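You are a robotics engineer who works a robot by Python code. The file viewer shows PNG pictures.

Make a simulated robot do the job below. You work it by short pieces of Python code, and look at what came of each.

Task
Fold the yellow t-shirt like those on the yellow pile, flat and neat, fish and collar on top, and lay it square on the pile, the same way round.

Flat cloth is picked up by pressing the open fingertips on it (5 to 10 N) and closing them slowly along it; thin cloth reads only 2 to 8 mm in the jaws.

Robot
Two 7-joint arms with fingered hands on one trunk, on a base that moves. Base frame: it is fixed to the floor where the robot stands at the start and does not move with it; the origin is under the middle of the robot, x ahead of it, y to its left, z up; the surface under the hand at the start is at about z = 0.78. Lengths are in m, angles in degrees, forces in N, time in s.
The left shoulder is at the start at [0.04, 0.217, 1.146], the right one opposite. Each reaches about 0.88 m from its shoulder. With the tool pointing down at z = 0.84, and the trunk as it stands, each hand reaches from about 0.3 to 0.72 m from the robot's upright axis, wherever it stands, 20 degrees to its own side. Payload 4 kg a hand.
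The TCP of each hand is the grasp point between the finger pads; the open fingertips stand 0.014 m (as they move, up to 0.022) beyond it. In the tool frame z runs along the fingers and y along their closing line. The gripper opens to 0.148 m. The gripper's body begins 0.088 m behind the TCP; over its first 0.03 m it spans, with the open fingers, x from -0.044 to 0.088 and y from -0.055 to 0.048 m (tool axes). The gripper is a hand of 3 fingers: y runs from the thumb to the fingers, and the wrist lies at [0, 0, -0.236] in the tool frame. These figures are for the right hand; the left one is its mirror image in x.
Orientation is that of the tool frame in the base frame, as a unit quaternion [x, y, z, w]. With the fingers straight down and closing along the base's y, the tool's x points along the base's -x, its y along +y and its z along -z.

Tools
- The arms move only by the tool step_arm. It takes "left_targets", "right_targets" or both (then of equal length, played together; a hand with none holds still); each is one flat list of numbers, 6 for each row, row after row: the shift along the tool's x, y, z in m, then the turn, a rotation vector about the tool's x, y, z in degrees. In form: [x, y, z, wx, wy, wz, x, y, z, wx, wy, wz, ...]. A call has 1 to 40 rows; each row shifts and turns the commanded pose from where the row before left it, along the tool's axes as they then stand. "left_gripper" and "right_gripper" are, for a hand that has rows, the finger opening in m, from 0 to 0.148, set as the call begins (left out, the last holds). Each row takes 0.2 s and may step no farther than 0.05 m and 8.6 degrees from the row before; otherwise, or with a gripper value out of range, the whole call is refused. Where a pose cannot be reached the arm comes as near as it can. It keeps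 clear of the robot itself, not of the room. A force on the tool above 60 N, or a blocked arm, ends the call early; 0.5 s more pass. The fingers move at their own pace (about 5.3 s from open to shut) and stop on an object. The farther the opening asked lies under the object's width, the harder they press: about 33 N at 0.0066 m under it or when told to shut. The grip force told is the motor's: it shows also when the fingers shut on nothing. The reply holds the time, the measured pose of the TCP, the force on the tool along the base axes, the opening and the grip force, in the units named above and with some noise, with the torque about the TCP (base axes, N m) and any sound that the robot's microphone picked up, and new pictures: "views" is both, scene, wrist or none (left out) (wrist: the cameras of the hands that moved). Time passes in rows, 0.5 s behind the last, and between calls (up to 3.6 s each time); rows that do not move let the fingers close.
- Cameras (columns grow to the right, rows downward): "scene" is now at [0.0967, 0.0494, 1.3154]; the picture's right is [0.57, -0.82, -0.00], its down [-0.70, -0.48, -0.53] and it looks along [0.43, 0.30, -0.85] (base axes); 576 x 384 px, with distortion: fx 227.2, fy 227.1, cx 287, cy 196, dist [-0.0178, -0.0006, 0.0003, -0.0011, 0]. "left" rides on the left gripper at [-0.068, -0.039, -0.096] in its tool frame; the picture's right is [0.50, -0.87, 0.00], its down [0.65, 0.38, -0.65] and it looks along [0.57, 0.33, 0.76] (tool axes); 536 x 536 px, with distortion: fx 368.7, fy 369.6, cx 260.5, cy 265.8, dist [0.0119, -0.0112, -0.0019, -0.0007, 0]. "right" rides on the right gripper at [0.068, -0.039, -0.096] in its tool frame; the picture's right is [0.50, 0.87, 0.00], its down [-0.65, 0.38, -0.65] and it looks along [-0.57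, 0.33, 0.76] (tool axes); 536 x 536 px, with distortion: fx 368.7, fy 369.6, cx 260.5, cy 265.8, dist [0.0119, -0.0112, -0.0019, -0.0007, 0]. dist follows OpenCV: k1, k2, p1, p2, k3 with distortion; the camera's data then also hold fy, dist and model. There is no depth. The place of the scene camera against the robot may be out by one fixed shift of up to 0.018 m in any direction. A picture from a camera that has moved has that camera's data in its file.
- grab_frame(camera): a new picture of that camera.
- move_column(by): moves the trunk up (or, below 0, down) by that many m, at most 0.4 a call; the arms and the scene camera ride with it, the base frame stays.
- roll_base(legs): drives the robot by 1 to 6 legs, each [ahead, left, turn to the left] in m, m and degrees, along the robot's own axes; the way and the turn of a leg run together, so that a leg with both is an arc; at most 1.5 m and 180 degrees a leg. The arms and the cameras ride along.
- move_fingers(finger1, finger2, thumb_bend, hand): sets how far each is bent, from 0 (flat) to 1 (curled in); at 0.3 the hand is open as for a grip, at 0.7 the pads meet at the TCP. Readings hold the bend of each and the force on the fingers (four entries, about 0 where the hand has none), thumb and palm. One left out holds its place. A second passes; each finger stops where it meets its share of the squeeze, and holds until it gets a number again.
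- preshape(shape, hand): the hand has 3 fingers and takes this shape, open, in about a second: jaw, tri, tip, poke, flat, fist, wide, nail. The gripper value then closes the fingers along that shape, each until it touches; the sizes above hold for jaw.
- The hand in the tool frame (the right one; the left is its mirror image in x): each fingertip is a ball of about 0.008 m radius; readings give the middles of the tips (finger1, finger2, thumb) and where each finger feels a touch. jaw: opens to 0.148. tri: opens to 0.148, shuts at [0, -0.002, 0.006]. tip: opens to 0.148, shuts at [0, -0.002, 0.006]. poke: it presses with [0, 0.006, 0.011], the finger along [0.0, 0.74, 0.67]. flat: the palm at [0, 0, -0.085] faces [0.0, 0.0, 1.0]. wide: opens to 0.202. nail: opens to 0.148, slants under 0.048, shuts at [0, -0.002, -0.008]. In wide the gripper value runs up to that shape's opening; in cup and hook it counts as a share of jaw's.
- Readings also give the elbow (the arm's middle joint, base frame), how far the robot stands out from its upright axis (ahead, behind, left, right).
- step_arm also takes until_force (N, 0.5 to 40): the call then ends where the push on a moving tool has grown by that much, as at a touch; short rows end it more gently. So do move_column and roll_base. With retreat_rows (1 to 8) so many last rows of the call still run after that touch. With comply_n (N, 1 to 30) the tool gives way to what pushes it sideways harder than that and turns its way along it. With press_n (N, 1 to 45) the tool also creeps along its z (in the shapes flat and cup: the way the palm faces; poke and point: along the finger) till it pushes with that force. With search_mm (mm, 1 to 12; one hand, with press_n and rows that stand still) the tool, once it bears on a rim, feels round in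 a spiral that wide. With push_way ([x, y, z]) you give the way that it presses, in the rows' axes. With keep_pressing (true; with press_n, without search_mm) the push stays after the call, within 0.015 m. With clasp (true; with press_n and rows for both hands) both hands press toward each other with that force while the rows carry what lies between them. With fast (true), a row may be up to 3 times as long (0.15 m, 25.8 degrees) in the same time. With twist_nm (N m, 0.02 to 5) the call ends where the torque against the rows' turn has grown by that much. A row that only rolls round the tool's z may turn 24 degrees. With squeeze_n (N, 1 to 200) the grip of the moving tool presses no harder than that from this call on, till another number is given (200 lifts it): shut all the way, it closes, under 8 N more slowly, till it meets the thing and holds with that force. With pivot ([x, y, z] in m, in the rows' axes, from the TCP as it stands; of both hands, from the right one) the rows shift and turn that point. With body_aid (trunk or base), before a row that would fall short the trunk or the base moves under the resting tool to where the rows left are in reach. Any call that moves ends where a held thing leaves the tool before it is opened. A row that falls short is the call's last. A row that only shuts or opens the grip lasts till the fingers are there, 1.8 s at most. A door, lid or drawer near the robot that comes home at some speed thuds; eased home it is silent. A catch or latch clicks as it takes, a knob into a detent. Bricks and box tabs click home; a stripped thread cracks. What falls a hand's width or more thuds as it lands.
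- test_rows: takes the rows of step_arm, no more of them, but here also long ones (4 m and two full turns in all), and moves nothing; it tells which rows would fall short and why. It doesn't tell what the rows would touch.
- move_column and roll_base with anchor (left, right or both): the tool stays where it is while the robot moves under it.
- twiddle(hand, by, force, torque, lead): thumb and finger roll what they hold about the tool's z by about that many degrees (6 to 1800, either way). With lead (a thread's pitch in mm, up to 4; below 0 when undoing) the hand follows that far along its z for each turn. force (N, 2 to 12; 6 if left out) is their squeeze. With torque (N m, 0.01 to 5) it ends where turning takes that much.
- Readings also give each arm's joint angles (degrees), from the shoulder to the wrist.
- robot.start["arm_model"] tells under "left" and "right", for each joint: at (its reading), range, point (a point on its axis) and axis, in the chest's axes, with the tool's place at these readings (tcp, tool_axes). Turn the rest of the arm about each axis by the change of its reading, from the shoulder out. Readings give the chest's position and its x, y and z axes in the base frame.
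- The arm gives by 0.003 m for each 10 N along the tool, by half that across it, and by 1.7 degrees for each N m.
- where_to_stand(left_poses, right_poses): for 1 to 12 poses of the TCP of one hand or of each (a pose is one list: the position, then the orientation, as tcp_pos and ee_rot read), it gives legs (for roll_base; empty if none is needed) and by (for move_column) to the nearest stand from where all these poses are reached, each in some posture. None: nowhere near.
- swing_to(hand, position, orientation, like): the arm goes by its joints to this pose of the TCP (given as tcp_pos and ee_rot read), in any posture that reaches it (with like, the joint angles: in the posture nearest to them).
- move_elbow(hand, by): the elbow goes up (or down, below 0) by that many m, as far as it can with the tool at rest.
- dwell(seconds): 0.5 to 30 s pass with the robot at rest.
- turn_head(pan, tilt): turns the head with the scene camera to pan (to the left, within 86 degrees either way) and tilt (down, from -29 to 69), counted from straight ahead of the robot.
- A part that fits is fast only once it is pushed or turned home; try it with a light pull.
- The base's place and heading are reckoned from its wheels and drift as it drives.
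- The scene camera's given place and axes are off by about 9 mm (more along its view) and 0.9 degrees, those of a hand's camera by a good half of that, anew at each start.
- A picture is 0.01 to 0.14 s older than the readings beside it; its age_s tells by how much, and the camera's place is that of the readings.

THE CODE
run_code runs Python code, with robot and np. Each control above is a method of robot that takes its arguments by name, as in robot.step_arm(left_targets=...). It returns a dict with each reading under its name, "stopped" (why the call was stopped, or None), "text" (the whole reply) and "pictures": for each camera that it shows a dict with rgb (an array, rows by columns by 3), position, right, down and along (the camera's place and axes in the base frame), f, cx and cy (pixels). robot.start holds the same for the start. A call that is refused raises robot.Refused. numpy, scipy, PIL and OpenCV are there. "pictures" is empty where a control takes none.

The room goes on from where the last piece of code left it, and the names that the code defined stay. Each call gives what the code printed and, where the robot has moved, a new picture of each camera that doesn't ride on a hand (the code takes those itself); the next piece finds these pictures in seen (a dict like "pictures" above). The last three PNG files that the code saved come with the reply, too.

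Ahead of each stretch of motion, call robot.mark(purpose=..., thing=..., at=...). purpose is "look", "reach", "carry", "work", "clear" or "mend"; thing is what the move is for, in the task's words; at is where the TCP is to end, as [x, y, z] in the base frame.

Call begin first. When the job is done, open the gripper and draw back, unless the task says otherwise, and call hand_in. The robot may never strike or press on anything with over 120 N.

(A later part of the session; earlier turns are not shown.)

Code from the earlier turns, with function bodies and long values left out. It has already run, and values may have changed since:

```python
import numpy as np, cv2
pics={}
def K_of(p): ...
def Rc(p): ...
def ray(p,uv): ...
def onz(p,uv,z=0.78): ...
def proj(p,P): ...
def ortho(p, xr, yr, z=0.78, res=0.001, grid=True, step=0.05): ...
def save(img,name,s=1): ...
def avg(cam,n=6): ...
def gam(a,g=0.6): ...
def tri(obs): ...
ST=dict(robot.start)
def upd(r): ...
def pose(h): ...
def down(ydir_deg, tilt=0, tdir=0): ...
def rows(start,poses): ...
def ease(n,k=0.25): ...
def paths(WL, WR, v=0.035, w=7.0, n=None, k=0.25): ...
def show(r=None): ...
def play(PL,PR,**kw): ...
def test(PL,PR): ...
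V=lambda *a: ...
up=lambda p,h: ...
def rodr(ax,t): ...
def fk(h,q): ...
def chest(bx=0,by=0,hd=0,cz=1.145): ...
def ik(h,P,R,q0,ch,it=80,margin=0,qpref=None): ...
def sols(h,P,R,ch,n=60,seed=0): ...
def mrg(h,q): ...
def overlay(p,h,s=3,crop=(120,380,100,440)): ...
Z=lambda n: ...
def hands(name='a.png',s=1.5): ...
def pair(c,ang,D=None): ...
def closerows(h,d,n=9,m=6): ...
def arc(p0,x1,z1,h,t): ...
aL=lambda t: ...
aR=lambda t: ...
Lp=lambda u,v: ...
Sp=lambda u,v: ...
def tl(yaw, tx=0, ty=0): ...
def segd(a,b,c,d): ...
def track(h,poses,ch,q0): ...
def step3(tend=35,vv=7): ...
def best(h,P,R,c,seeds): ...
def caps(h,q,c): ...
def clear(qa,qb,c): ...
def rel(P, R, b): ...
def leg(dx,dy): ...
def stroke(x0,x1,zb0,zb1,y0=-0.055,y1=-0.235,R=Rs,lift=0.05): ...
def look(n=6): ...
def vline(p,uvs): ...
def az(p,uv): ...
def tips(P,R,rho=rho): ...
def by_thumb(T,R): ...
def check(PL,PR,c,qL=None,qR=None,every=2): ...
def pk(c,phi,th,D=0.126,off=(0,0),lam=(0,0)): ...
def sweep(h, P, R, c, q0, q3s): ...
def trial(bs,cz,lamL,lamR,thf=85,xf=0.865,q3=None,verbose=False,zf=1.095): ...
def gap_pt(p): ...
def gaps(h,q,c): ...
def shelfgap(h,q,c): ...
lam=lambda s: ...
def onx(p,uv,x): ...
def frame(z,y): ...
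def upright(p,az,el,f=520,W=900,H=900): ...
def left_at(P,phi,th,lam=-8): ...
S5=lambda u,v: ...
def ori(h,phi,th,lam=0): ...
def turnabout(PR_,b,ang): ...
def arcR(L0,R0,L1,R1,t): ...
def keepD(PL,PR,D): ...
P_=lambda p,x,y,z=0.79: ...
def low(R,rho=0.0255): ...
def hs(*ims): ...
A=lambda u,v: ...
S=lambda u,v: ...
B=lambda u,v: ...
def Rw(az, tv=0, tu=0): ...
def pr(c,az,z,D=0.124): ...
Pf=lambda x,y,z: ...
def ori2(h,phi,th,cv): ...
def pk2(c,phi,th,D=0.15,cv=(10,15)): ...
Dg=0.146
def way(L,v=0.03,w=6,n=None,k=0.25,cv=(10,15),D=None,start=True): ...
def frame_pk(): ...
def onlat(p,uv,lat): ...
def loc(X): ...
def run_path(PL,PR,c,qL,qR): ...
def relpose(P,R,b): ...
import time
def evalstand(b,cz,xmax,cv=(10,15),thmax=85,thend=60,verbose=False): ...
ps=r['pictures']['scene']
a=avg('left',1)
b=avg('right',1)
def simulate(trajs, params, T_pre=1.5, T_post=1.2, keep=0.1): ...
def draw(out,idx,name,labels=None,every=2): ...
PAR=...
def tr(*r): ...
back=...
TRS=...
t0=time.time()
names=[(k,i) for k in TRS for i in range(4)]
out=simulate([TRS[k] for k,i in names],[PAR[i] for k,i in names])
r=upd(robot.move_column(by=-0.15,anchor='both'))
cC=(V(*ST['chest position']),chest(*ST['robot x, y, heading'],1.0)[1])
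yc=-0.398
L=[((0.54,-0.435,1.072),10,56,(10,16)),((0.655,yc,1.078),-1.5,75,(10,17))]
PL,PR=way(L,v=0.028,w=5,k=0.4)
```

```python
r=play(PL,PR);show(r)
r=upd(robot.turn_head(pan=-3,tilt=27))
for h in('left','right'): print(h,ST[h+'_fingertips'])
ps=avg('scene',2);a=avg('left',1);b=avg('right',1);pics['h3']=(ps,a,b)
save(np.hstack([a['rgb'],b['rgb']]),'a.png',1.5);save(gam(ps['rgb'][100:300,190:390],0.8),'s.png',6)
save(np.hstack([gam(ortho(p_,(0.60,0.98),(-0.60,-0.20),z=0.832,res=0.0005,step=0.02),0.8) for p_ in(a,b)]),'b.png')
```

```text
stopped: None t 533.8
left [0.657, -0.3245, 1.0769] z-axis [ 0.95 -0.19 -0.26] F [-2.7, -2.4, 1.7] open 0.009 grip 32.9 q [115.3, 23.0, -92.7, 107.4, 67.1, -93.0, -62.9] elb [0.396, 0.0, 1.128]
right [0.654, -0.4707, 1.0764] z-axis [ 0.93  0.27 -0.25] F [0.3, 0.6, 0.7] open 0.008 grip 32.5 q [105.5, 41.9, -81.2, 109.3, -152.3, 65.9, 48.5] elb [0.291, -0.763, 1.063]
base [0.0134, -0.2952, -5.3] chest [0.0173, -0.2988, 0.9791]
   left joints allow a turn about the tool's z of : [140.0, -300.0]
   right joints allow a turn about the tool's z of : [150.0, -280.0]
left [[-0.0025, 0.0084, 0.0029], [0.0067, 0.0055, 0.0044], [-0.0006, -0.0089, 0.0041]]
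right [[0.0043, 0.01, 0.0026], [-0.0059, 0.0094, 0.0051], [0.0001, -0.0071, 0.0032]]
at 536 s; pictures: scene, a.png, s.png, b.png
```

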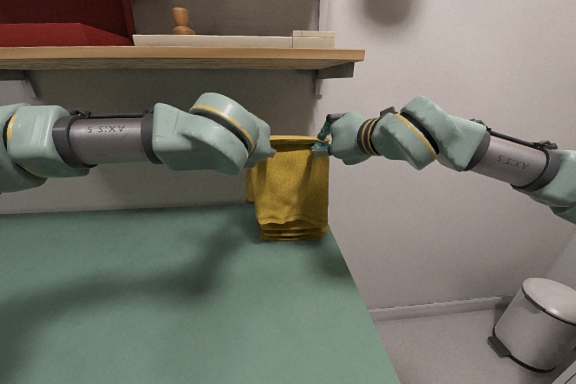

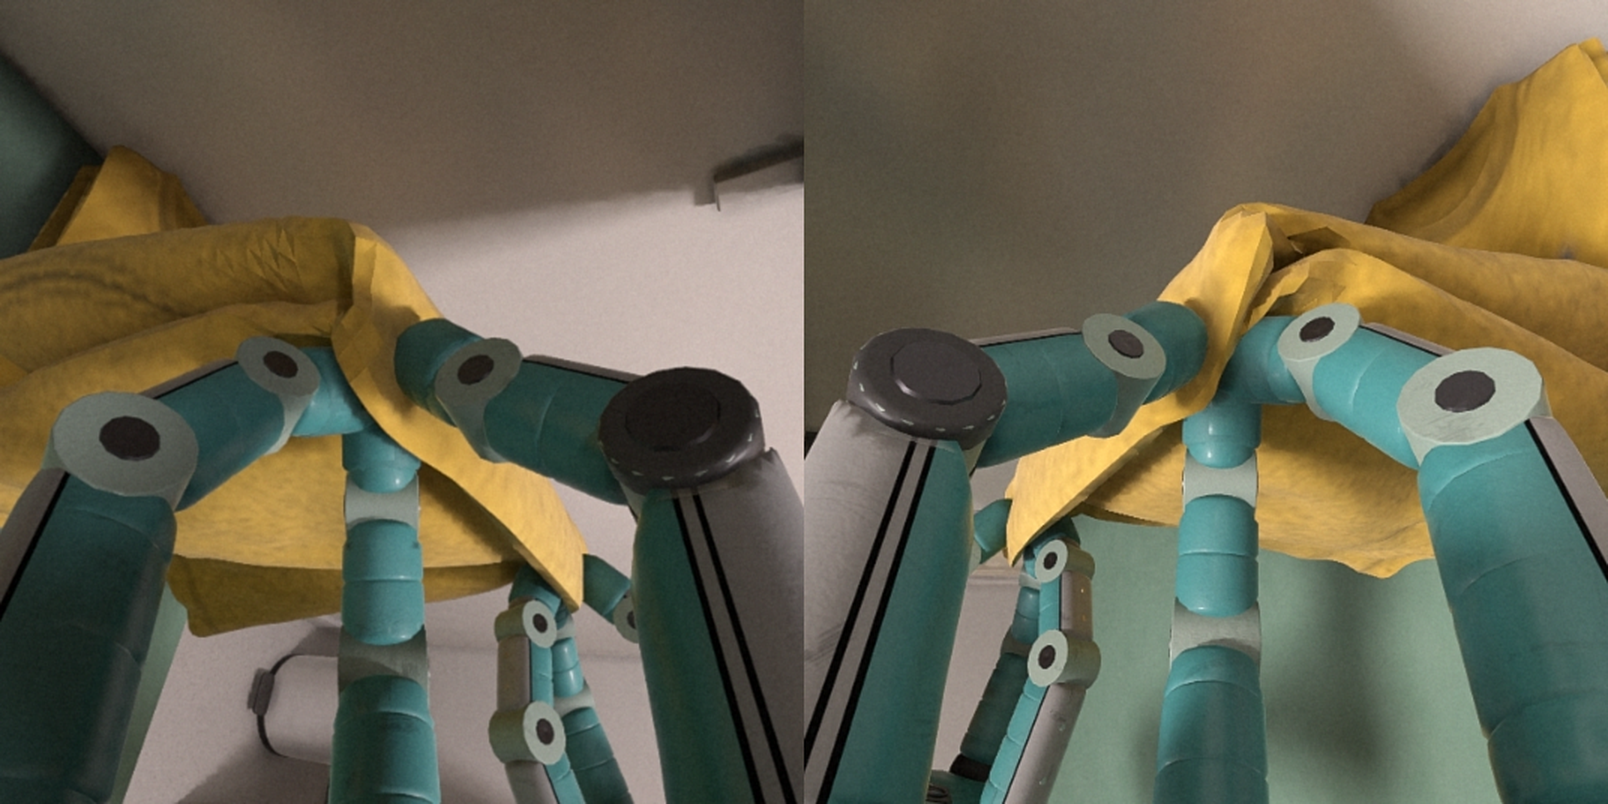

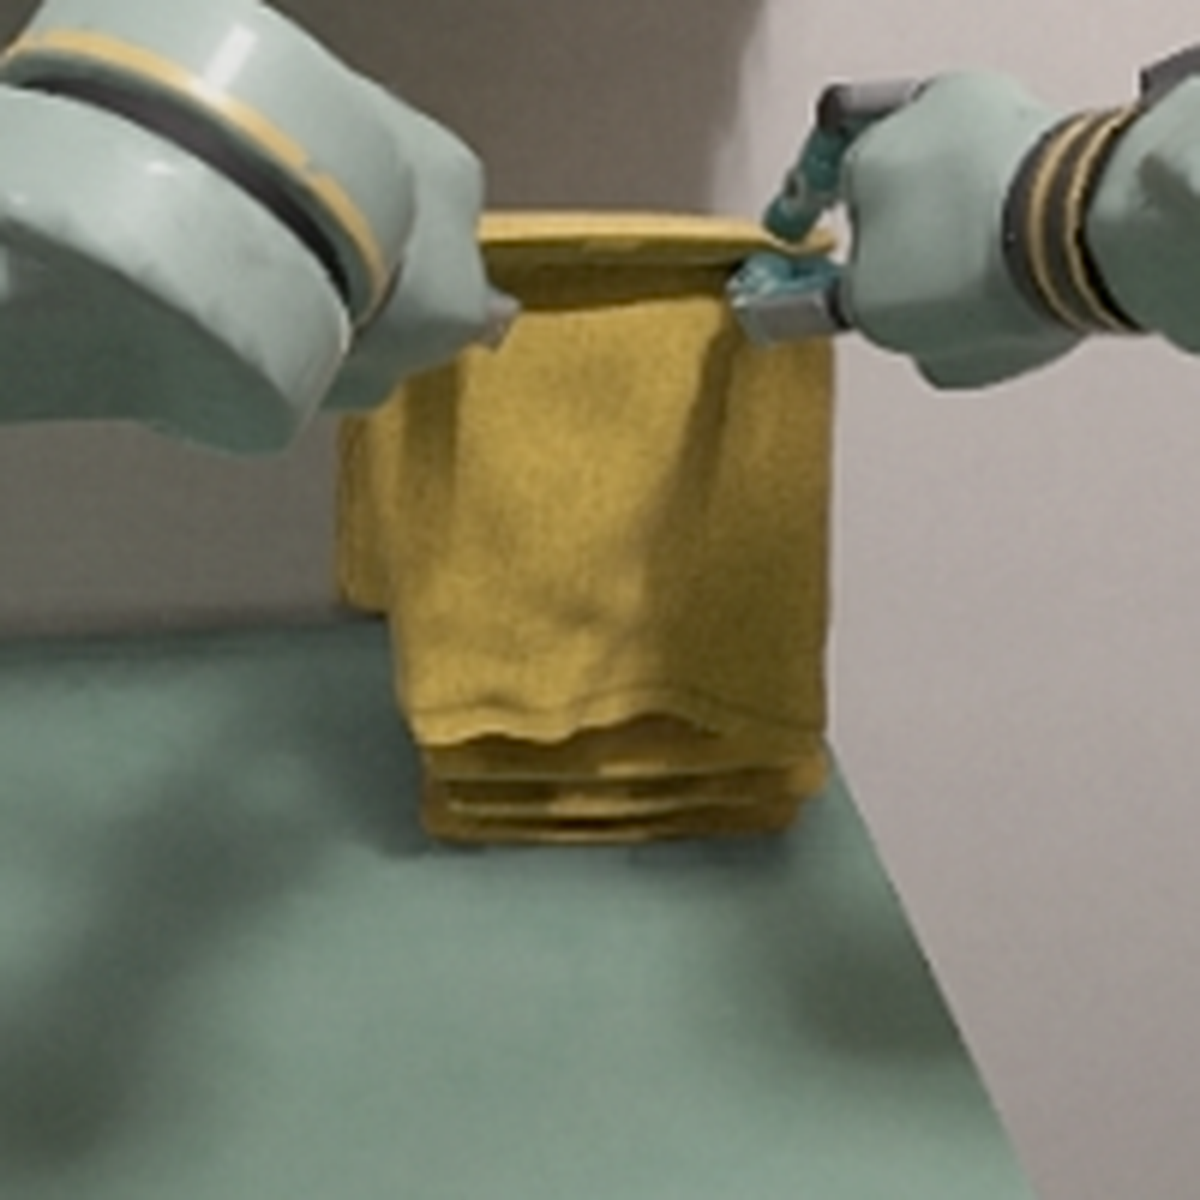

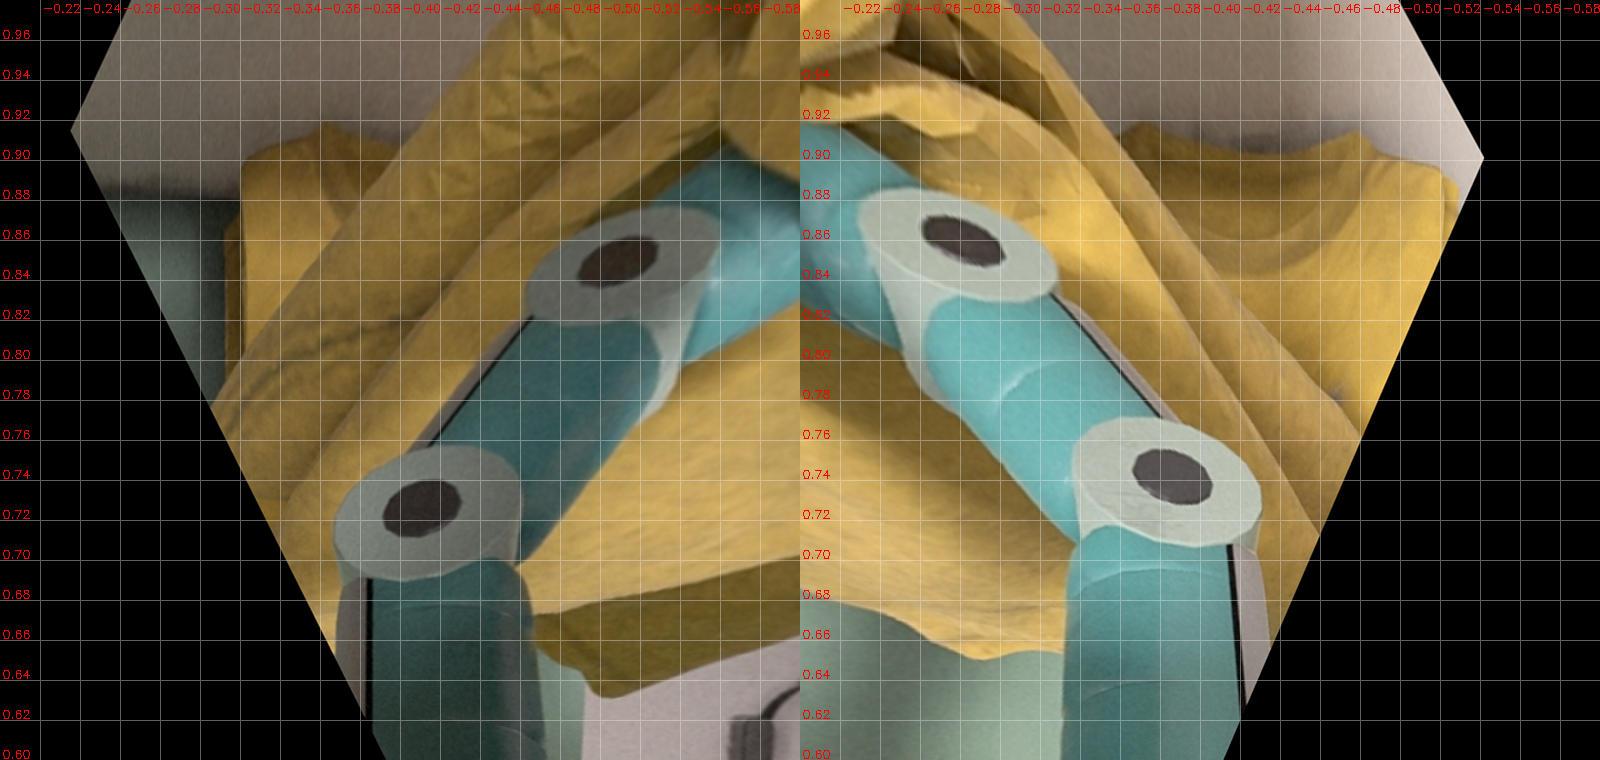

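```python
S=lambda u,v:(u/6+190-0.42,v/6+100-0.42);k=1/1.5
for nm,o1,o2 in(('R hem',(a,(193*k,635*k)),(ps,S(825,738))),('L hem',(b,((1385-804)*k,576*k)),(ps,S(420,742))),('L hem b',(b,((1385-804)*k,576*k)),(ps,S(540,742))),('L top',(a,(355*k,222*k)),(ps,S(345,250))),('R top',(b,((1245-804)*k,203*k)),(ps,S(835,245)))):
    X,e=tri([o1,o2]);print(nm,X.round(3),loc(X),e)
print('L collar corner', [loc(onx(ps,[S(345,603)],x)) for x in(0.68,0.70,0.72)])
print('wall L',onz(a,[(5*k,55*k),(100*k,160*k)],0.7805).round(3).tolist(),'scene',onz(ps,[S(0,645),S(380,618)],0.7805).round(3).tolist())
print('neck L',tri([(a,(178*k,177*k)),(b,((1368-804)*k,215*k))]))
print(onz(ps,[S(425,835),S(795,825)],0.783).round(3),onz(ps,[S(422,780),S(825,765)],0.825).round(3))
```

```text
R hem [ 0.629 -0.485  0.867] [-0.025 -0.088 -0.21 ] [array([12.3, -0.2]), array([-2.7,  2.8])]
L hem [ 0.646 -0.321  0.874] [-0.011  0.076 -0.203] [array([-5.8, -1.8]), array([1.3, 1.4])]
L hem b [ 0.631 -0.36   0.895] [-0.025  0.037 -0.182] [array([16.1,  6. ]), array([-3.2, -3.6])]
L top [ 0.685 -0.302  1.079] [0.027 0.096 0.002] [array([ 3. , -0.2]), array([-0.2,  0.4])]
R top [ 0.684 -0.496  1.075] [ 0.03  -0.098 -0.001] [array([0.5, 0.1]), array([-0. , -0.1])]
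L collar corner [array([ 0.022,  0.108, -0.147]), array([ 0.042,  0.109, -0.158]), array([ 0.062,  0.111, -0.168])]
wall L [[0.936, -0.255, 0.78], [0.926, -0.332, 0.78]] scene [[0.938, -0.062, 0.78], [0.939, -0.298, 0.78]]
neck L (array([ 0.91481684, -0.36384901,  0.8339435 ]), [array([-1.1,  1.1]), array([-1., -1.])])
[[ 0.706 -0.318  0.783]
 [ 0.687 -0.502  0.783]] [[ 0.694 -0.318  0.825]
 [ 0.678 -0.511  0.825]]
at 536 s; pictures: none, as the robot has not moved
```

```python
import re
code_sim='''
def simulate(trajs,params,T_pre=1.2,T_post=0.7,keep=0.1):
    B=len(trajs);N=14;Lf=0.205;ds=Lf/N;dt=3e-4;g=9.81
    pa=lambda k:np.array([p[k] for p in params])
    EI=(g*pa('l')**3)[:,None,None];mu=pa('mu')[:,None,None];t1=pa('tau1')[:,None];t2=pa('tau2')[:,None];drag=pa('drag')[:,None,None,None]
    n=max(len(t) for t in trajs);TR=np.array([np.vstack([t,np.repeat(t[-1:],n-len(t)+12,0)]) for t in trajs])
    y1=TR[:,0].copy();y2=y1.copy()
    s=np.arange(N+1)*ds
    X=np.zeros((B,2,N+1,2));X[...,0]=y2[:,0,None,None]+np.array([1,-1])[None,:,None]*(0.003+0.16*s);X[...,1]=y2[:,1,None,None]-s*0.985
    Vv=np.zeros_like(X);anc=X[...,0].copy()
    sep=0.006+0.020*np.exp(-((s-0.075)/0.04)**2)+0.006*(s>0.02)
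    out=[];ks=1.6e6;bi=np.arange(B)[:,None];sp=pa('sp')[:,None,None]*np.array([1,-1])[None,:,None];ii=np.arange(N+1)[None]
    stf=np.minimum(1,(0.032/pa('l'))**3*1.0)[:,None]
    steps=int((T_pre+(n-1)*0.2+T_post)/dt)
    for it in range(steps):
        t=it*dt-T_pre;u=max(t,0)/0.2;i=int(u);aim=TR[:,i]+(TR[:,i+1]-TR[:,i])*(u-i)
        y1+=(aim-y1)*dt/t1;y2+=(y1-y2)*dt/t2
        th=np.radians(y2[:,2]);n0=np.stack([np.cos(th),np.sin(th)],1)
        X[:,0,0]=y2[:,:2]+0.003*n0;X[:,1,0]=y2[:,:2]-0.003*n0
        E=X[:,:,1:]-X[:,:,:-1];Ln=np.sqrt((E*E).sum(-1,keepdims=True));Tn=E/Ln
        dV=Vv[:,:,1:]-Vv[:,:,:-1]
        f=(ks*(Ln-ds)+150*(dV*Tn).sum(-1,keepdims=True))*Tn
        F=np.zeros_like(X);F[:,:,:-1]+=f;F[:,:,1:]-=f
        Nn=np.stack([-Tn[...,1],Tn[...,0]],-1);ang=np.arctan2(Tn[...,0],-Tn[...,1]);om=(dV*Nn).sum(-1)/ds
        a0=th[:,None,None]+np.radians([25,-45])[None,:,None]
        da=np.diff(np.concatenate([a0,ang],-1),axis=-1);da=(da+np.pi)%(2*np.pi)-np.pi
        dom=np.diff(np.concatenate([0*a0,om],-1),axis=-1)
        M=EI*(da+0.0005*dom)/ds**2;M[:,:,0]*=stf
        tq=-M.copy();tq[:,:,:-1]+=M[:,:,1:]
        fb=tq[...,None]*Nn/ds;F[:,:,1:]+=fb;F[:,:,:-1]-=fb
        F[...,1]-=g;F-=drag*Vv*(1 if t>-0.2 else 12)
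        if it%20==0:
            D=X[:,0,:,None]-X[:,1,None,:];j=(D*D).sum(-1).argmin(-1);OH=(j[:,:,None]==ii[:,None,:]).astype(float).transpose(0,2,1)
        Nj=np.concatenate([Nn[:,1],Nn[:,1,-1:]],1)[bi,j];Dj=X[:,0]-X[:,1][bi,j]
        gap=(Dj*Nj).sum(-1);tang=np.abs(Dj[...,0]*Nj[...,1]-Dj[...,1]*Nj[...,0])
        ok=(tang<ds*0.8)*(gap>-0.015);pen=np.clip(sep[None]-gap,0,None)*ok;pen[:,0]=0
        soft=np.clip(0.33*s[None]+0.004-gap,0,None)*ok*pa('sp')[:,None];soft[:,0]=0
        vr=Vv[:,0]-Vv[:,1][bi,j];fn=np.clip(4e4*pen-40*(vr*Nj).sum(-1)*(pen>0),0,None)
        Tj=np.stack([Nj[...,1],-Nj[...,0]],-1);vt=(vr*Tj).sum(-1);ft=-np.clip(1200*vt,-0.6*fn,0.6*fn)
        fc=(fn+soft)[...,None]*Nj+ft[...,None]*Tj;F[:,0]+=fc;F[:,1]-=OH@fc
        gz=0.785+0.051*np.clip((X[...,0]-0.672)/0.012,0,1)
        pz=np.clip(gz-X[...,1],0,0.01);fn=np.clip(2e5*pz-150*Vv[...,1]*(pz>0),0,None)
        ft=2e5*(anc-X[...,0]);ft=np.clip(ft,-mu*fn,mu*fn);anc=X[...,0]+ft/2e5
        F[...,1]+=fn;F[...,0]+=ft-30*Vv[...,0]*(pz>0)
        pw=np.clip(X[...,0]-0.918,0,None);fw=np.clip(2e5*pw+300*Vv[...,0]*(pw>0),0,None);F[...,0]-=fw;F[...,1]-=np.clip(1000*Vv[...,1],-0.5*fw,0.5*fw)
        Vv+=F*dt;Vv[:,:,0]=0;X+=Vv*dt
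        if t>=-dt and it%int(round(keep/dt))==0: out.append(X.copy())
    return np.array(out)
'''
exec(code_sim)
PAR=[dict(l=0.04,mu=0.9,tau1=0.10,tau2=0.10,drag=0.8,sp=90),dict(l=0.07,mu=0.9,tau1=0.10,tau2=0.10,drag=0.8,sp=90),dict(l=0.05,mu=0.6,tau1=0.02,tau2=0.2,drag=1.5,sp=90),dict(l=0.05,mu=0.9,tau1=0.04,tau2=0.07,drag=0.5,sp=90)]
back=[(0.815,0.985,76),(0.787,0.955,72),(0.76,0.924,68),(0.738,0.894,65),(0.722,0.872,62),(0.714,0.86,60)]
s0=(0.655,1.077,75)
TRS={'A.05':tr(s0,(0.662,1.077,75),(0.69,1.076,77),(0.737,1.074,79),(0.786,1.072,81),(0.835,1.07,83),(0.884,1.062,84),(0.872,1.025,82),(0.843,1.005,79),*back),
 'B.07':tr(s0,(0.665,1.077,75),(0.70,1.076,77),(0.75,1.074,79),(0.815,1.072,82),(0.885,1.062,84),(0.868,1.02,82),(0.84,1.0,79),*back),
 'C.09':tr(s0,(0.668,1.077,75),(0.715,1.076,78),(0.795,1.073,81),(0.885,1.062,84),(0.862,1.018,82),(0.835,0.998,79),*back),
 'D.10':tr(s0,(0.68,1.077,76),(0.78,1.074,80),(0.885,1.06,84),(0.855,1.012,81),*back),
 'E.11':tr(s0,(0.77,1.075,80),(0.885,1.064,84),(0.855,1.015,81),*back),
 'F hold':tr(s0,(0.668,1.077,75),(0.715,1.076,78),(0.795,1.073,81),(0.883,1.066,84),(0.878,1.025,83),(0.843,1.0,79),*back)}
t0=time.time()
names=[(k,i) for k in TRS for i in range(4)]
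out=simulate([TRS[k] for k,i in names],[PAR[i] for k,i in names]);print(time.time()-t0)
draw(out,range(len(names)),'sim.png',[f'{k} {i}' for k,i in names])
print((out[0,:4,:,-1]-out[0,:4,:,0]).round(3).tolist())
for j,k in enumerate(TRS): print(k,out[-1,4*j:4*j+4,1,-1,0].round(3),out[-1,4*j:4*j+4,0,-1,0].round(3),'hand max',out[:,4*j:4*j+4,0,0,0].max(0).round(3))
```

```text
4.971057653427124
[[[0.039, -0.199], [-0.017, -0.205]], [[0.045, -0.199], [-0.014, -0.205]], [[0.041, -0.199], [-0.016, -0.205]], [[0.041, -0.199], [-0.016, -0.205]]]
A.05 [0.902 0.867 0.908 0.904] [0.918 0.917 0.918 0.918] hand max [0.87  0.87  0.863 0.876]
B.07 [0.902 0.915 0.908 0.87 ] [0.918 0.918 0.918 0.917] hand max [0.866 0.866 0.858 0.874]
C.09 [0.89  0.888 0.879 0.909] [0.916 0.917 0.917 0.918] hand max [0.86 0.86 0.85 0.87]
D.10 [0.913 0.891 0.889 0.875] [0.918 0.917 0.917 0.917] hand max [0.854 0.854 0.843 0.866]
E.11 [0.879 0.898 0.907 0.884] [0.916 0.918 0.918 0.917] hand max [0.852 0.852 0.841 0.865]
F hold [0.889 0.91  0.88  0.902] [0.916 0.918 0.917 0.918] hand max [0.868 0.868 0.858 0.877]
at 536 s; pictures: sim.png
```

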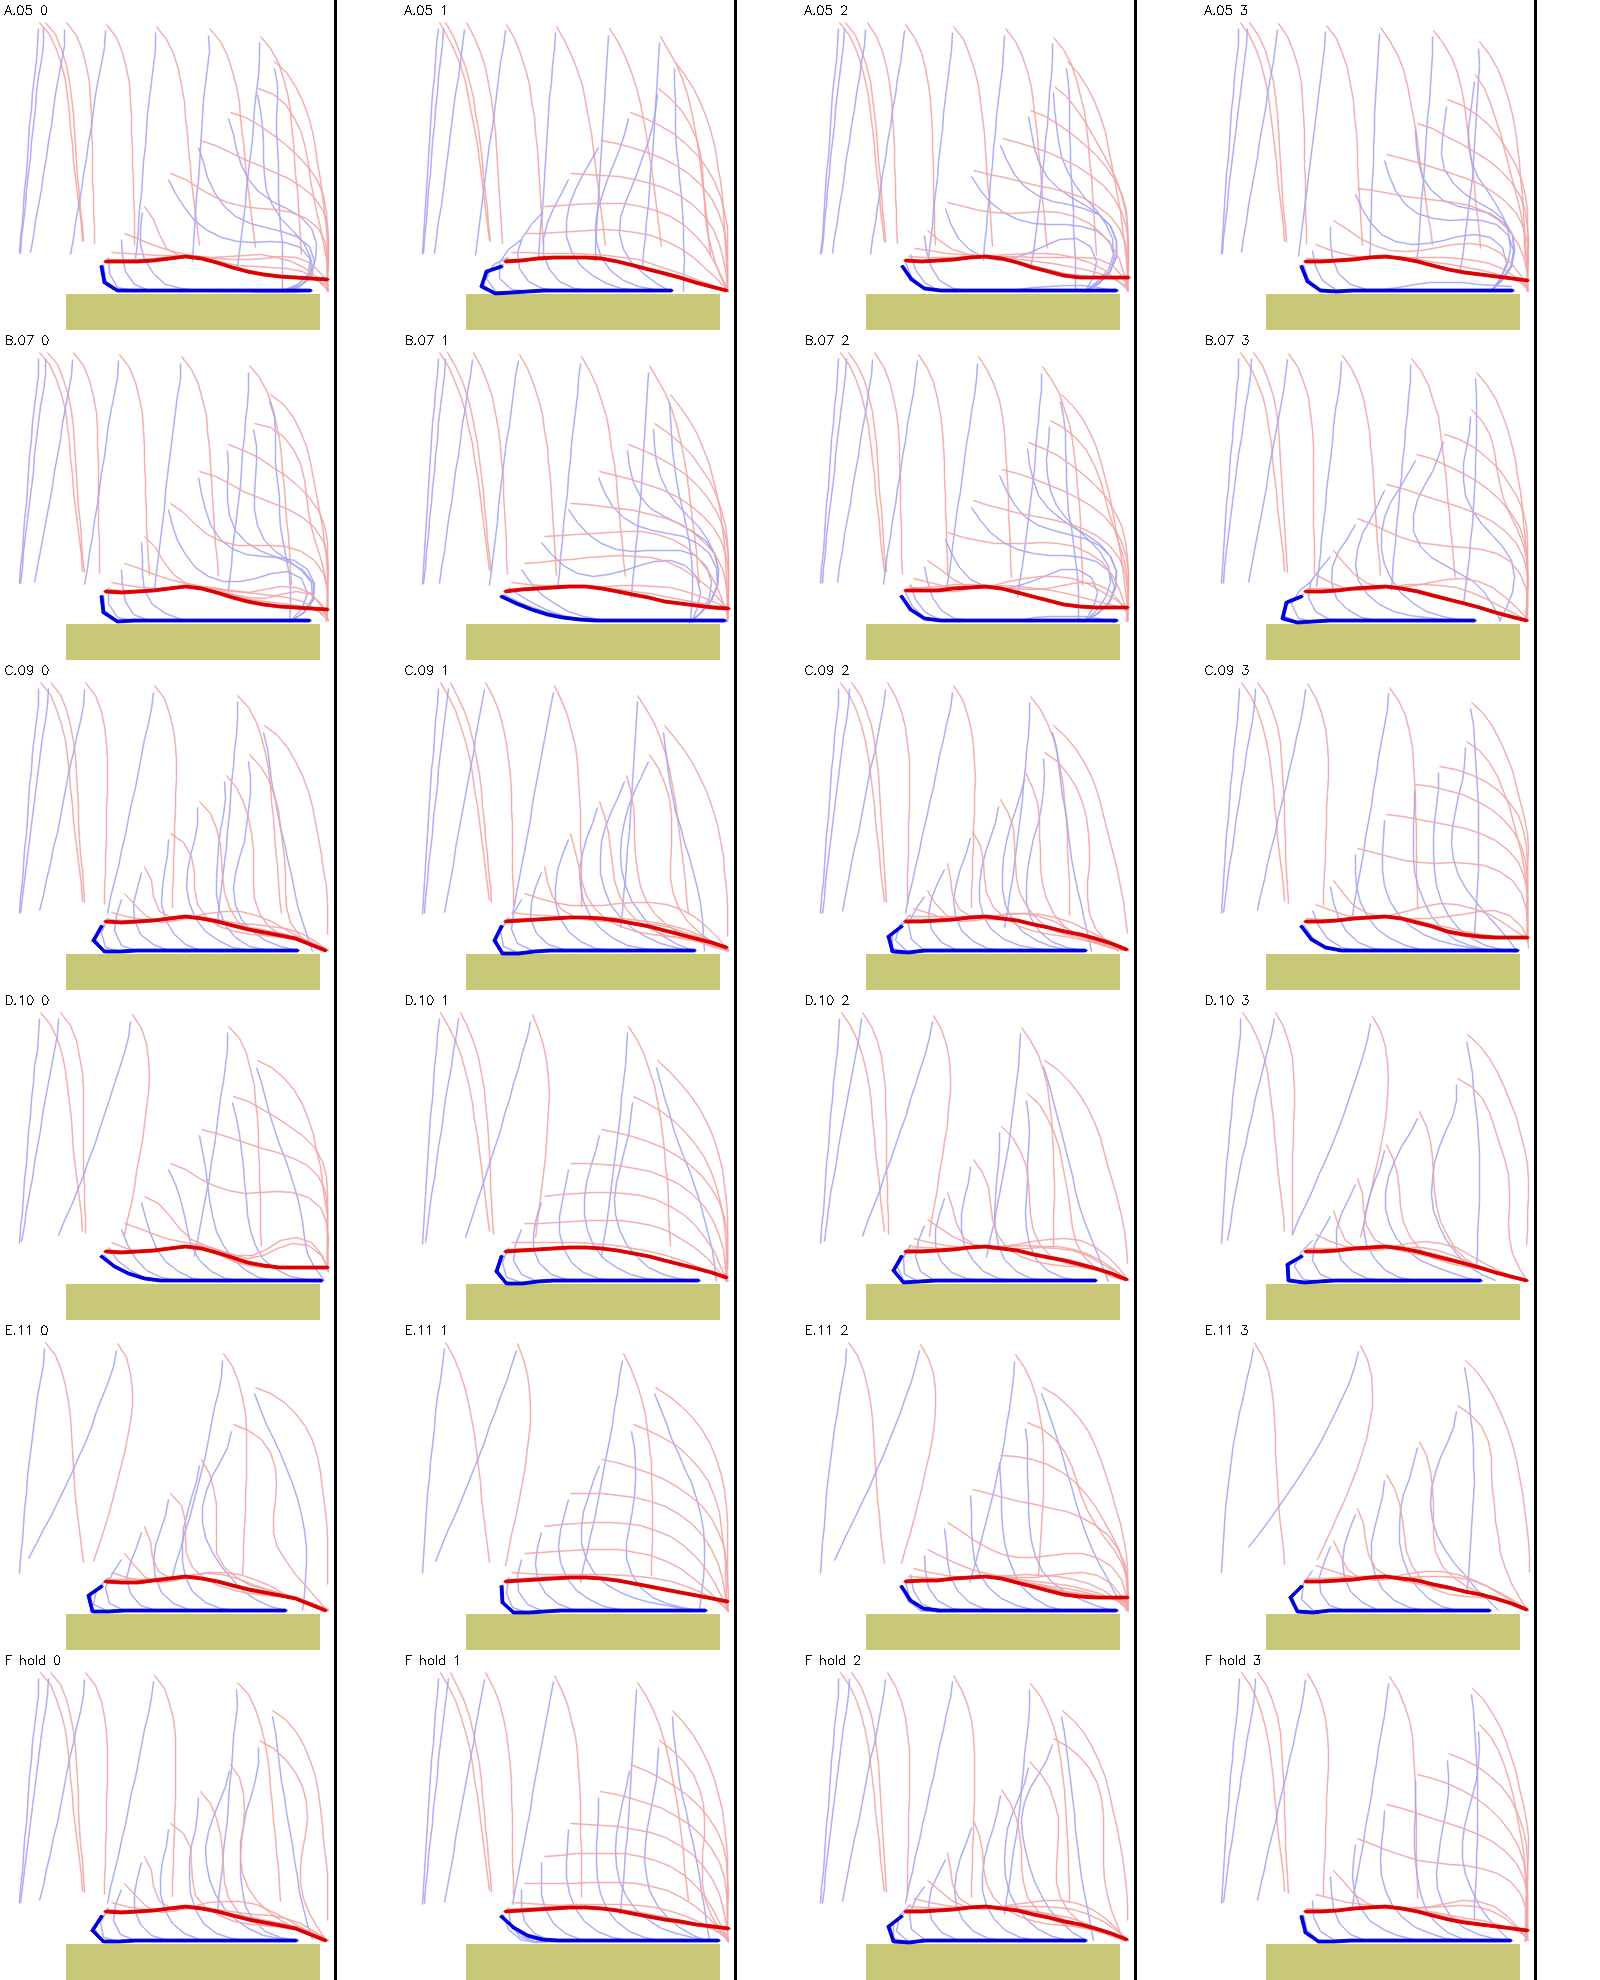

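```python
rowsC=[(0.668,1.077,75),(0.715,1.076,78),(0.797,1.073,81),(0.888,1.062,83),(0.865,1.018,81),(0.836,0.997,78),(0.808,0.976,75),(0.781,0.949,71),(0.757,0.92,67),(0.738,0.893,63),(0.724,0.873,60),(0.718,0.865,58)]
yy=lambda x:-0.398-0.03*(x-0.70)
P=[pk2((x,yy(x),z),-1.5,th,Dg,(10,17)) for x,z,th in rowsC]
PL=[p[0] for p in P];PR=[p[1] for p in P]
cC=(V(*ST['chest position']),cC[1])
check(PL,PR,cC,every=1);test(PL,PR)
for p in P[-1:]:
    for P_,R_ in p: print(tips(P_,R_,0.012).round(3))
```

```text
0 [ 0.668 -0.397  1.077] e 0.000 0.000 shelf 0.084 0.063 arm 0.059 [114  23 -93 104  65 -89 -66] [ 104   40  -81  105 -151   63   47]
1 [ 0.715 -0.398  1.076] e 0.000 0.000 shelf 0.067 0.046 arm 0.059 [110  21 -93  95  56 -81 -73] [ 101   36  -81   95 -152   56   46]
2 [ 0.797 -0.401  1.073] e 0.000 0.000 shelf 0.070 0.050 arm 0.059 [105  16 -93  74  46 -63 -85] [  98   28  -80   73 -146   40   39]
3 [ 0.888 -0.404  1.062] e 0.000 0.000 shelf 0.065 0.033 arm 0.059 [ 102    2  -96   36   46  -35 -105] [ 98   9 -81  28 -96  21  -8]
4 [ 0.865 -0.403  1.018] e 0.000 0.000 shelf 0.101 0.071 arm 0.059 [100   9 -97  52  39 -45 -91] [  97   17  -91   48 -126   20   34]
5 [ 0.836 -0.402  0.997] e 0.000 0.000 shelf 0.114 0.086 arm 0.059 [ 99  13 -96  64  41 -54 -86] [  96   23  -90   62 -140   28   45]
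6 [ 0.808 -0.401  0.976] e 0.000 0.000 shelf 0.130 0.103 arm 0.059 [ 99  16 -95  73  44 -61 -82] [  95   27  -90   72 -146   34   49]
7 [ 0.781 -0.4    0.949] e 0.000 0.000 shelf 0.148 0.124 arm 0.059 [ 98  18 -95  81  48 -67 -79] [  95   31  -90   80 -148   40   51]
8 [ 0.757 -0.4    0.92 ] e 0.000 0.000 shelf 0.169 0.145 arm 0.059 [ 97  20 -96  86  51 -71 -76] [  94   33  -92   86 -149   44   52]
9 [ 0.738 -0.399  0.893] e 0.000 0.000 shelf 0.185 0.163 arm 0.059 [ 96  20 -96  90  54 -74 -74] [  93   34  -93   90 -148   46   53]
10 [ 0.724 -0.399  0.873] e 0.000 0.000 shelf 0.197 0.175 arm 0.059 [ 95  21 -97  92  57 -76 -73] [  93   35  -94   92 -147   48   53]
11 [ 0.718 -0.399  0.865] e 0.000 0.000 shelf 0.199 0.177 arm 0.059 [ 95  21 -97  93  59 -76 -73] [  93   35  -94   93 -145   49   52]
every row is in reach
[[ 0.72  -0.337  0.858]
 [ 0.724 -0.316  0.856]
 [ 0.731 -0.327  0.872]]
[[ 0.72  -0.48   0.855]
 [ 0.716 -0.46   0.858]
 [ 0.727 -0.47   0.872]]
at 536 s; pictures: scene
```

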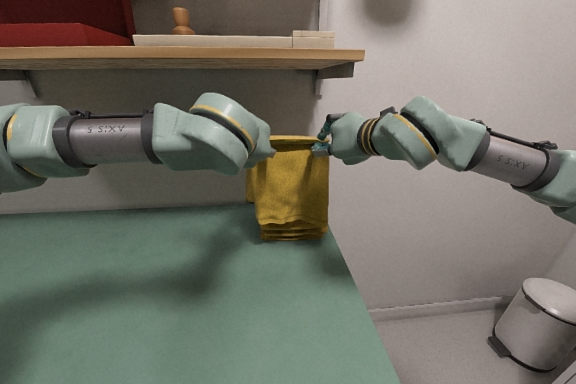

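```python
q0L,q0R=np.array(ST['left_joint angles']),np.array(ST['right_joint angles'])
for xm in(0.874,0.88):
  for thm in(74,79,84):
    for cvr in(12,17,22):
        rw=[(0.668,1.077,75,17),(0.712,1.076,75+(thm-75)*.3,17),(0.79,1.073,75+(thm-75)*.7,(17+cvr)/2),(xm,1.062,thm,cvr),(0.86,1.018,thm-2,cvr),(0.834,0.997,thm-4,(17+cvr)/2)]
        P=[pk2((x,yy(x),z),-1.5,th,Dg,(10,c_)) for x,z,th,c_ in rw]
        o=run_path([p[0] for p in P],[p[1] for p in P],cC,q0L,q0R)
        QL=np.array([z[0] for z in o]);QR=np.array([z[1] for z in o])
        print(xm,thm,cvr,'dqL',abs(np.diff(QL,axis=0)).max(0).round().astype(int),'dqR',abs(np.diff(QR,axis=0)).max(0).round().astype(int),'far',QR[3].round().astype(int),'shelf %.3f'%min(z[4] for z in o))
```

```text
0.874 74 12 dqL [ 4 13  3 37  7 21 28] dqR [ 2 18  5 40 22 12 27] far [ 100    9  -79   32 -118   37    8] shelf -0.002
0.874 74 17 dqL [ 4 13  3 37  7 21 28] dqR [ 2 19  7 44 31 11 40] far [ 100    8  -77   28 -104   36   -8] shelf -0.001
0.874 74 22 dqL [ 4 13  3 37  7 21 28] dqR [ 4 23 11 55 41 14 61] far [100   5 -70  15 -89  40 -33] shelf 0.001
0.874 79 12 dqL [ 4 12  2 33  7 23 21] dqR [ 3 15  2 35 18 15 18] far [  99   12  -81   40 -128   32   21] shelf 0.018
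0.874 79 17 dqL [ 4 12  2 33  7 23 21] dqR [ 2 16  5 38 32 15 33] far [  99   12  -80   36 -109   28    3] shelf 0.018
0.874 79 22 dqL [ 4 12  2 33  7 23 21] dqR [ 3 18  8 43 46 16 53] far [ 98  11 -76  30 -90  30 -21] shelf 0.019
0.874 84 12 dqL [ 5 11  2 31 11 24 14] dqR [ 4 14  1 32 13 18 10] far [  97   14  -81   44 -140   27   33] shelf 0.038
0.874 84 17 dqL [ 5 11  2 31 11 24 14] dqR [ 3 14  5 35 31 21 24] far [  98   14  -84   41 -116   20   17] shelf 0.038
0.874 84 22 dqL [ 5 11  2 31 11 24 14] dqR [ 3 15 12 39 56 18 53] far [ 97  14 -82  36 -86  20 -15] shelf 0.038
0.88 74 12 dqL [ 4 16  4 43  9 24 34] dqR [ 2 20  7 46 26 13 33] far [ 101    6  -78   26 -114   36    1] shelf -0.003
0.88 74 17 dqL [ 4 16  4 43  9 24 34] dqR [ 3 23 11 54 37 11 51] far [100   4 -73  17 -98  37 -20] shelf -0.001
0.88 74 22 dqL [ 4 16  4 43  9 24 34] dqR [ 4 25 13 59 43 14 65] far [101   3 -68  11 -87  40 -37] shelf 0.003
0.88 79 12 dqL [ 4 13  2 37  7 25 24] dqR [ 2 17  5 40 23 17 23] far [  99   10  -80   35 -123   30   16] shelf 0.017
0.88 79 17 dqL [ 4 13  2 37  7 25 24] dqR [ 2 18  8 43 38 15 40] far [  99   10  -79   31 -104   28   -4] shelf 0.018
0.88 79 22 dqL [ 4 13  2 37  7 25 24] dqR [ 3 21 12 51 50 16 63] far [ 98   7 -72  22 -85  32 -31] shelf 0.019
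0.88 84 12 dqL [ 5 12  3 34 11 26 16] dqR [ 4 16  1 36 17 20 14] far [  97   12  -81   40 -135   25   30] shelf 0.037
0.88 84 17 dqL [ 5 12  3 34 11 26 16] dqR [ 3 16  5 39 40 22 32] far [  98   12  -85   37 -108   19    9] shelf 0.037
0.88 84 22 dqL [ 5 12  3 34 11 26 16] dqR [ 3 18 17 45 61 18 62] far [ 97  11 -78  30 -82  22 -25] shelf 0.038
at 536 s; pictures: none, as the robot has not moved
```

```python
rw=[(0.669,1.077,75,17),(0.719,1.076,77,16),(0.801,1.073,81,14),(0.88,1.062,84,12),(0.862,1.018,81,12),(0.835,0.997,78,13),(0.808,0.976,75,14),(0.781,0.949,71,15),(0.757,0.92,67,15),(0.738,0.893,63,15),(0.724,0.873,60,15),(0.718,0.865,58,15)]
P=[pk2((x,yy(x),z),-1.5,th,Dg,(10,c_)) for x,z,th,c_ in rw]
PL=[p[0] for p in P];PR=[p[1] for p in P]
check(PL,PR,cC,every=1);test(PL,PR)
T1=tr(s0,*[r_[:3] for r_ in rw]);T2=np.insert(T1,4,(T1[3]+T1[4])/2,0)
out=simulate([T1]*4+[T2]*4,PAR*2);draw(out,range(8),'sim.png')
print(out[-1,:,1,-1,0].round(3),out[-1,:,0,-1,0].round(3))
```

```text
0 [ 0.669 -0.397  1.077] e 0.000 0.000 shelf 0.083 0.062 arm 0.059 [113  23 -93 104  65 -89 -67] [ 104   40  -81  105 -151   63   47]
1 [ 0.719 -0.399  1.076] e 0.000 0.000 shelf 0.064 0.044 arm 0.058 [110  21 -92  93  57 -80 -74] [ 102   36  -81   94 -152   57   45]
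2 [ 0.801 -0.401  1.073] e 0.000 0.000 shelf 0.068 0.047 arm 0.057 [105  16 -93  73  46 -62 -86] [  98   26  -80   73 -151   44   42]
3 [ 0.88  -0.403  1.062] e 0.000 0.000 shelf 0.069 0.037 arm 0.055 [101   5 -95  42  41 -39 -99] [  97   12  -81   40 -135   25   30]
4 [ 0.862 -0.403  1.018] e 0.000 0.000 shelf 0.101 0.071 arm 0.055 [ 99   9 -94  54  39 -46 -92] [  94   17  -81   53 -148   31   40]
5 [ 0.835 -0.402  0.997] e 0.000 0.000 shelf 0.114 0.086 arm 0.056 [ 98  13 -94  65  41 -54 -88] [  92   22  -82   64 -151   37   44]
6 [ 0.808 -0.401  0.976] e 0.000 0.000 shelf 0.130 0.104 arm 0.057 [ 98  16 -93  73  44 -62 -84] [  92   26  -83   73 -153   42   45]
7 [ 0.781 -0.4    0.949] e 0.000 0.000 shelf 0.148 0.124 arm 0.058 [ 97  18 -93  81  47 -68 -80] [  91   30  -84   80 -152   46   46]
8 [ 0.757 -0.4    0.92 ] e 0.000 0.000 shelf 0.169 0.146 arm 0.058 [ 96  20 -94  86  51 -72 -77] [  90   32  -85   86 -153   50   48]
9 [ 0.738 -0.399  0.893] e 0.000 0.000 shelf 0.185 0.163 arm 0.058 [ 94  20 -94  90  54 -75 -75] [  89   34  -86   90 -152   53   48]
10 [ 0.724 -0.399  0.873] e 0.000 0.000 shelf 0.197 0.175 arm 0.058 [ 94  21 -94  92  56 -77 -74] [  89   35  -87   93 -151   55   49]
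11 [ 0.718 -0.399  0.865] e 0.000 0.000 shelf 0.199 0.177 arm 0.058 [ 94  21 -95  93  59 -77 -74] [  89   35  -87   93 -149   56   48]
every row is in reach
[0.89  0.873 0.873 0.907 0.854 0.851 0.909 0.846] [0.918 0.919 0.919 0.919 0.902 0.919 0.919 0.901]
at 536 s; pictures: scene, sim.png
```

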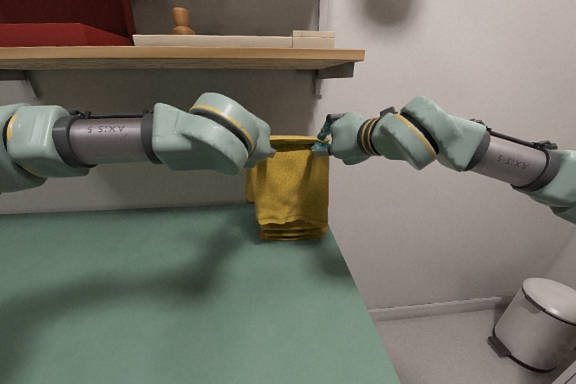

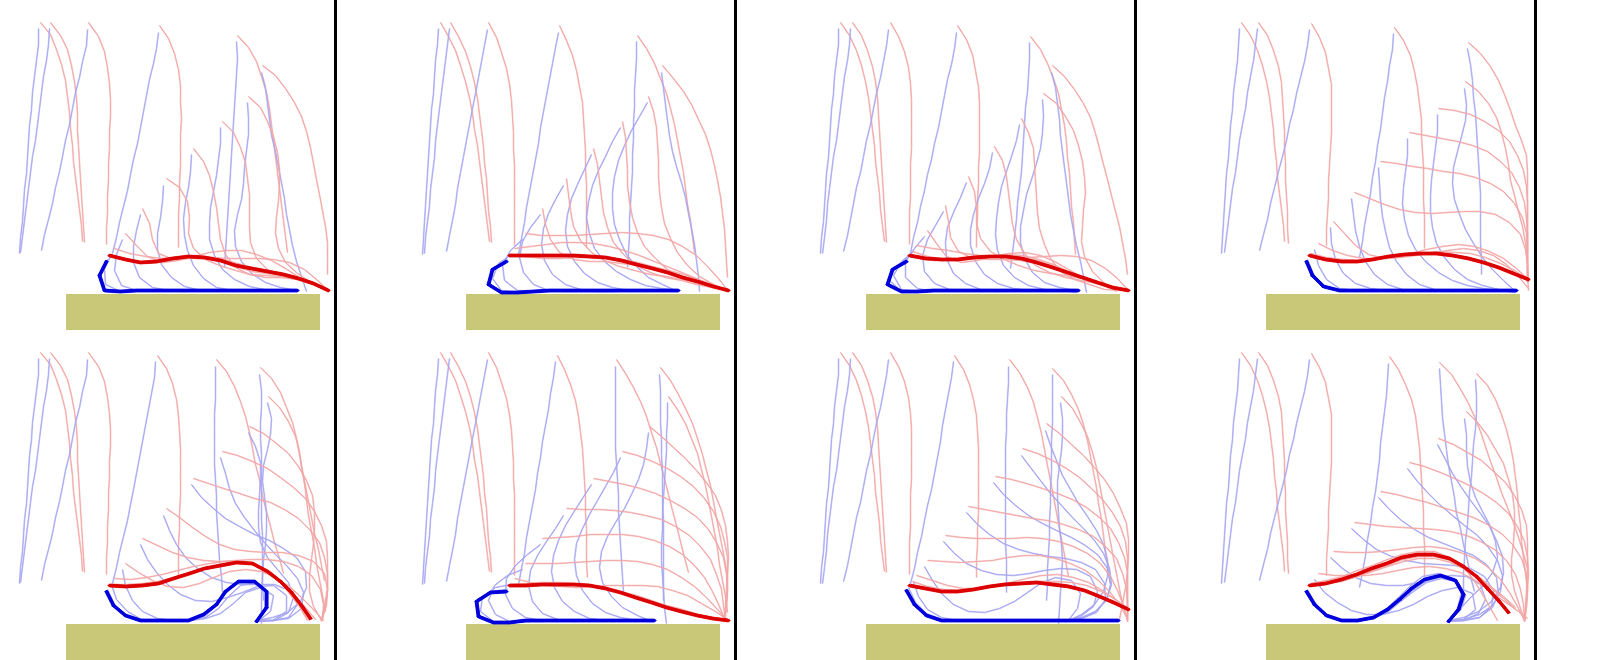

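```python
exec(code_sim.replace('def simulate(','def simulate2(').replace('max(t,0)/0.2','max(t,0)/0.05').replace('(n-1)*0.2','(n-1)*0.05').replace('n-len(t)+12','n-len(t)+40'))
def thx(x,z): return 75+9*np.clip((x-0.655)/0.22,0,1) if z>1.035 else 58+24*np.clip((z-0.865)/0.16,0,1)
def cvx(x): return float(np.interp(x,[0.66,0.88],[16.5,12]))
def poses_of(rw): 
    P=[pk2((x,yy(x),z),-1.5,th,Dg,(10,cvx(x))) for x,z,th in rw];return [p[0] for p in P],[p[1] for p in P]
def dqs(rw):
    o=run_path(*poses_of(rw),cC,q0L,q0R);Q=np.vstack([np.r_[q0L,q0R]]+[np.r_[z[0],z[1]] for z in o]);return abs(np.diff(Q,axis=0)).max(1)
def timed(rw,dq,wmax):
    T=np.r_[0,np.cumsum(np.maximum(0.2,np.radians(dq)/wmax))];A=np.vstack([s0,rw]);t=np.arange(0,T[-1]+0.05,0.05)
    return np.stack([np.interp(t,T,A[:,i]) for i in range(3)],1)
def mk(p):
    xm,d1,d2,zf,bx,z1,bx2,z2=p
    xs=[xm-d1-d2,xm-d1,xm]
    if xs[0]<0.664: xs=xs[1:]
    rw=[(x,1.076) for x in xs[:-1]]+[(xm,zf),(xm-bx,z1),(xm-bx-bx2,z2)]
    a_=np.array(rw[-1]);e=np.array([0.716,0.863]);n=int(np.ceil(np.linalg.norm(a_-e)/0.04))
    for u in np.linspace(0,1,n+1)[1:]:
        u=u*(1.25-0.25*u);q=a_+(e-a_)*u+np.array([-0.7,0.7])*0.035*u*(1-u);rw.append(tuple(q))
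    return np.array([(x,z,thx(x,z)) for x,z in rw])
rng=np.random.default_rng(1)
lo=np.array([0.845,0.04,0.05,1.035,0.005,0.995,0.02,0.0]);hi=np.array([0.885,0.11,0.13,1.075,0.06,1.04,0.05,0.0])
def sample():
    p=lo+(hi-lo)*rng.random(8);p[5]=min(p[5],p[3]-0.012);p[7]=p[5]-rng.uniform(0.008,0.035);return p
CASES=[(PAR[0],9),(PAR[1],9),(PAR[2],9),(PAR[3],9),(PAR[0],2.0),(PAR[1],2.0),(PAR[3],2.0),(PAR[2],2.5)]
def score(ps_):
    T=[];Pm=[]
    for p in ps_:
        rw=mk(p);dq=dqs(rw)
        for par,w in CASES: T.append(timed(rw,dq,w));Pm.append(par)
    out=simulate2(T,Pm,T_pre=0.9,T_post=0.5)
    H=out[:,:,1];d=H[:,:,-1]-H[:,:,-3];an=np.degrees(np.arctan2(d[...,0],-d[...,1]));down_=H[:,:,-1,1]<0.838
    tuck=np.where(down_&(H[:,:,0,1]<1.02)&(H[:,:,0,0]>0.7),an,90)[4:].min(0)
    hem=out[-1,:,1,-1,0];top=out[-1,:,0,3:,1].max(-1);col=out[-1,:,0,-1,0]
    s=np.minimum(hem,0.90)-0.9-2*np.clip(top-0.872,0,1)-0.001*np.clip(5-tuck,0,40)-np.clip(0.91-col,0,1)
    return s.reshape(len(ps_),-1),hem.reshape(len(ps_),-1),tuck.reshape(len(ps_),-1)
RES=[];t0=time.time()
for rep in range(2):
    ps_=[sample() for i in range(30)];s,h,tk=score(ps_);RES+=list(zip(ps_,s,h,tk))
print(time.time()-t0)
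def top(n=6):
    RES.sort(key=lambda r:-(r[1].mean()+0.5*r[1].min()))
    for p,s,h,tk in RES[:n]: print(p.round(3),'%.3f %.3f'%(s.mean(),s.min()),h.round(3),tk.round())
top()
```

```text
35.50558876991272
[0.875 0.082 0.123 1.063 0.033 0.998 0.035 0.987] -0.013 -0.024 [0.902 0.882 0.895 0.876 0.884 0.892 0.881 0.885] [56. 63. 57. 60. 55. 51. 50. 50.]
[0.87  0.067 0.104 1.043 0.024 1.019 0.033 0.985] -0.017 -0.032 [0.898 0.884 0.875 0.884 0.889 0.868 0.887 0.875] [56. 54. 57. 47. 71. 64. 74. 57.]
[0.884 0.072 0.117 1.037 0.026 1.02  0.039 1.001] -0.016 -0.038 [0.909 0.909 0.891 0.889 0.875 0.862 0.884 0.877] [52. 56. 48. 49.  1. 20. 74. 74.]
[0.873 0.062 0.091 1.045 0.027 1.019 0.025 1.   ] -0.020 -0.031 [0.885 0.889 0.869 0.886 0.882 0.873 0.889 0.869] [54. 54. 49. 51. 80. 60. 66. 49.]
[0.883 0.096 0.104 1.069 0.057 0.996 0.024 0.985] -0.019 -0.037 [0.905 0.902 0.883 0.863 0.872 0.876 0.877 0.876] [60. 52. 57. 73. 68. 66. 64. 69.]
[0.87  0.089 0.092 1.047 0.027 1.035 0.026 1.007] -0.023 -0.032 [0.877 0.894 0.868 0.871 0.875 0.883 0.878 0.868] [64. 54. 58. 55. 69. 60. 63. 55.]
at 536 s; pictures: none, as the robot has not moved
```

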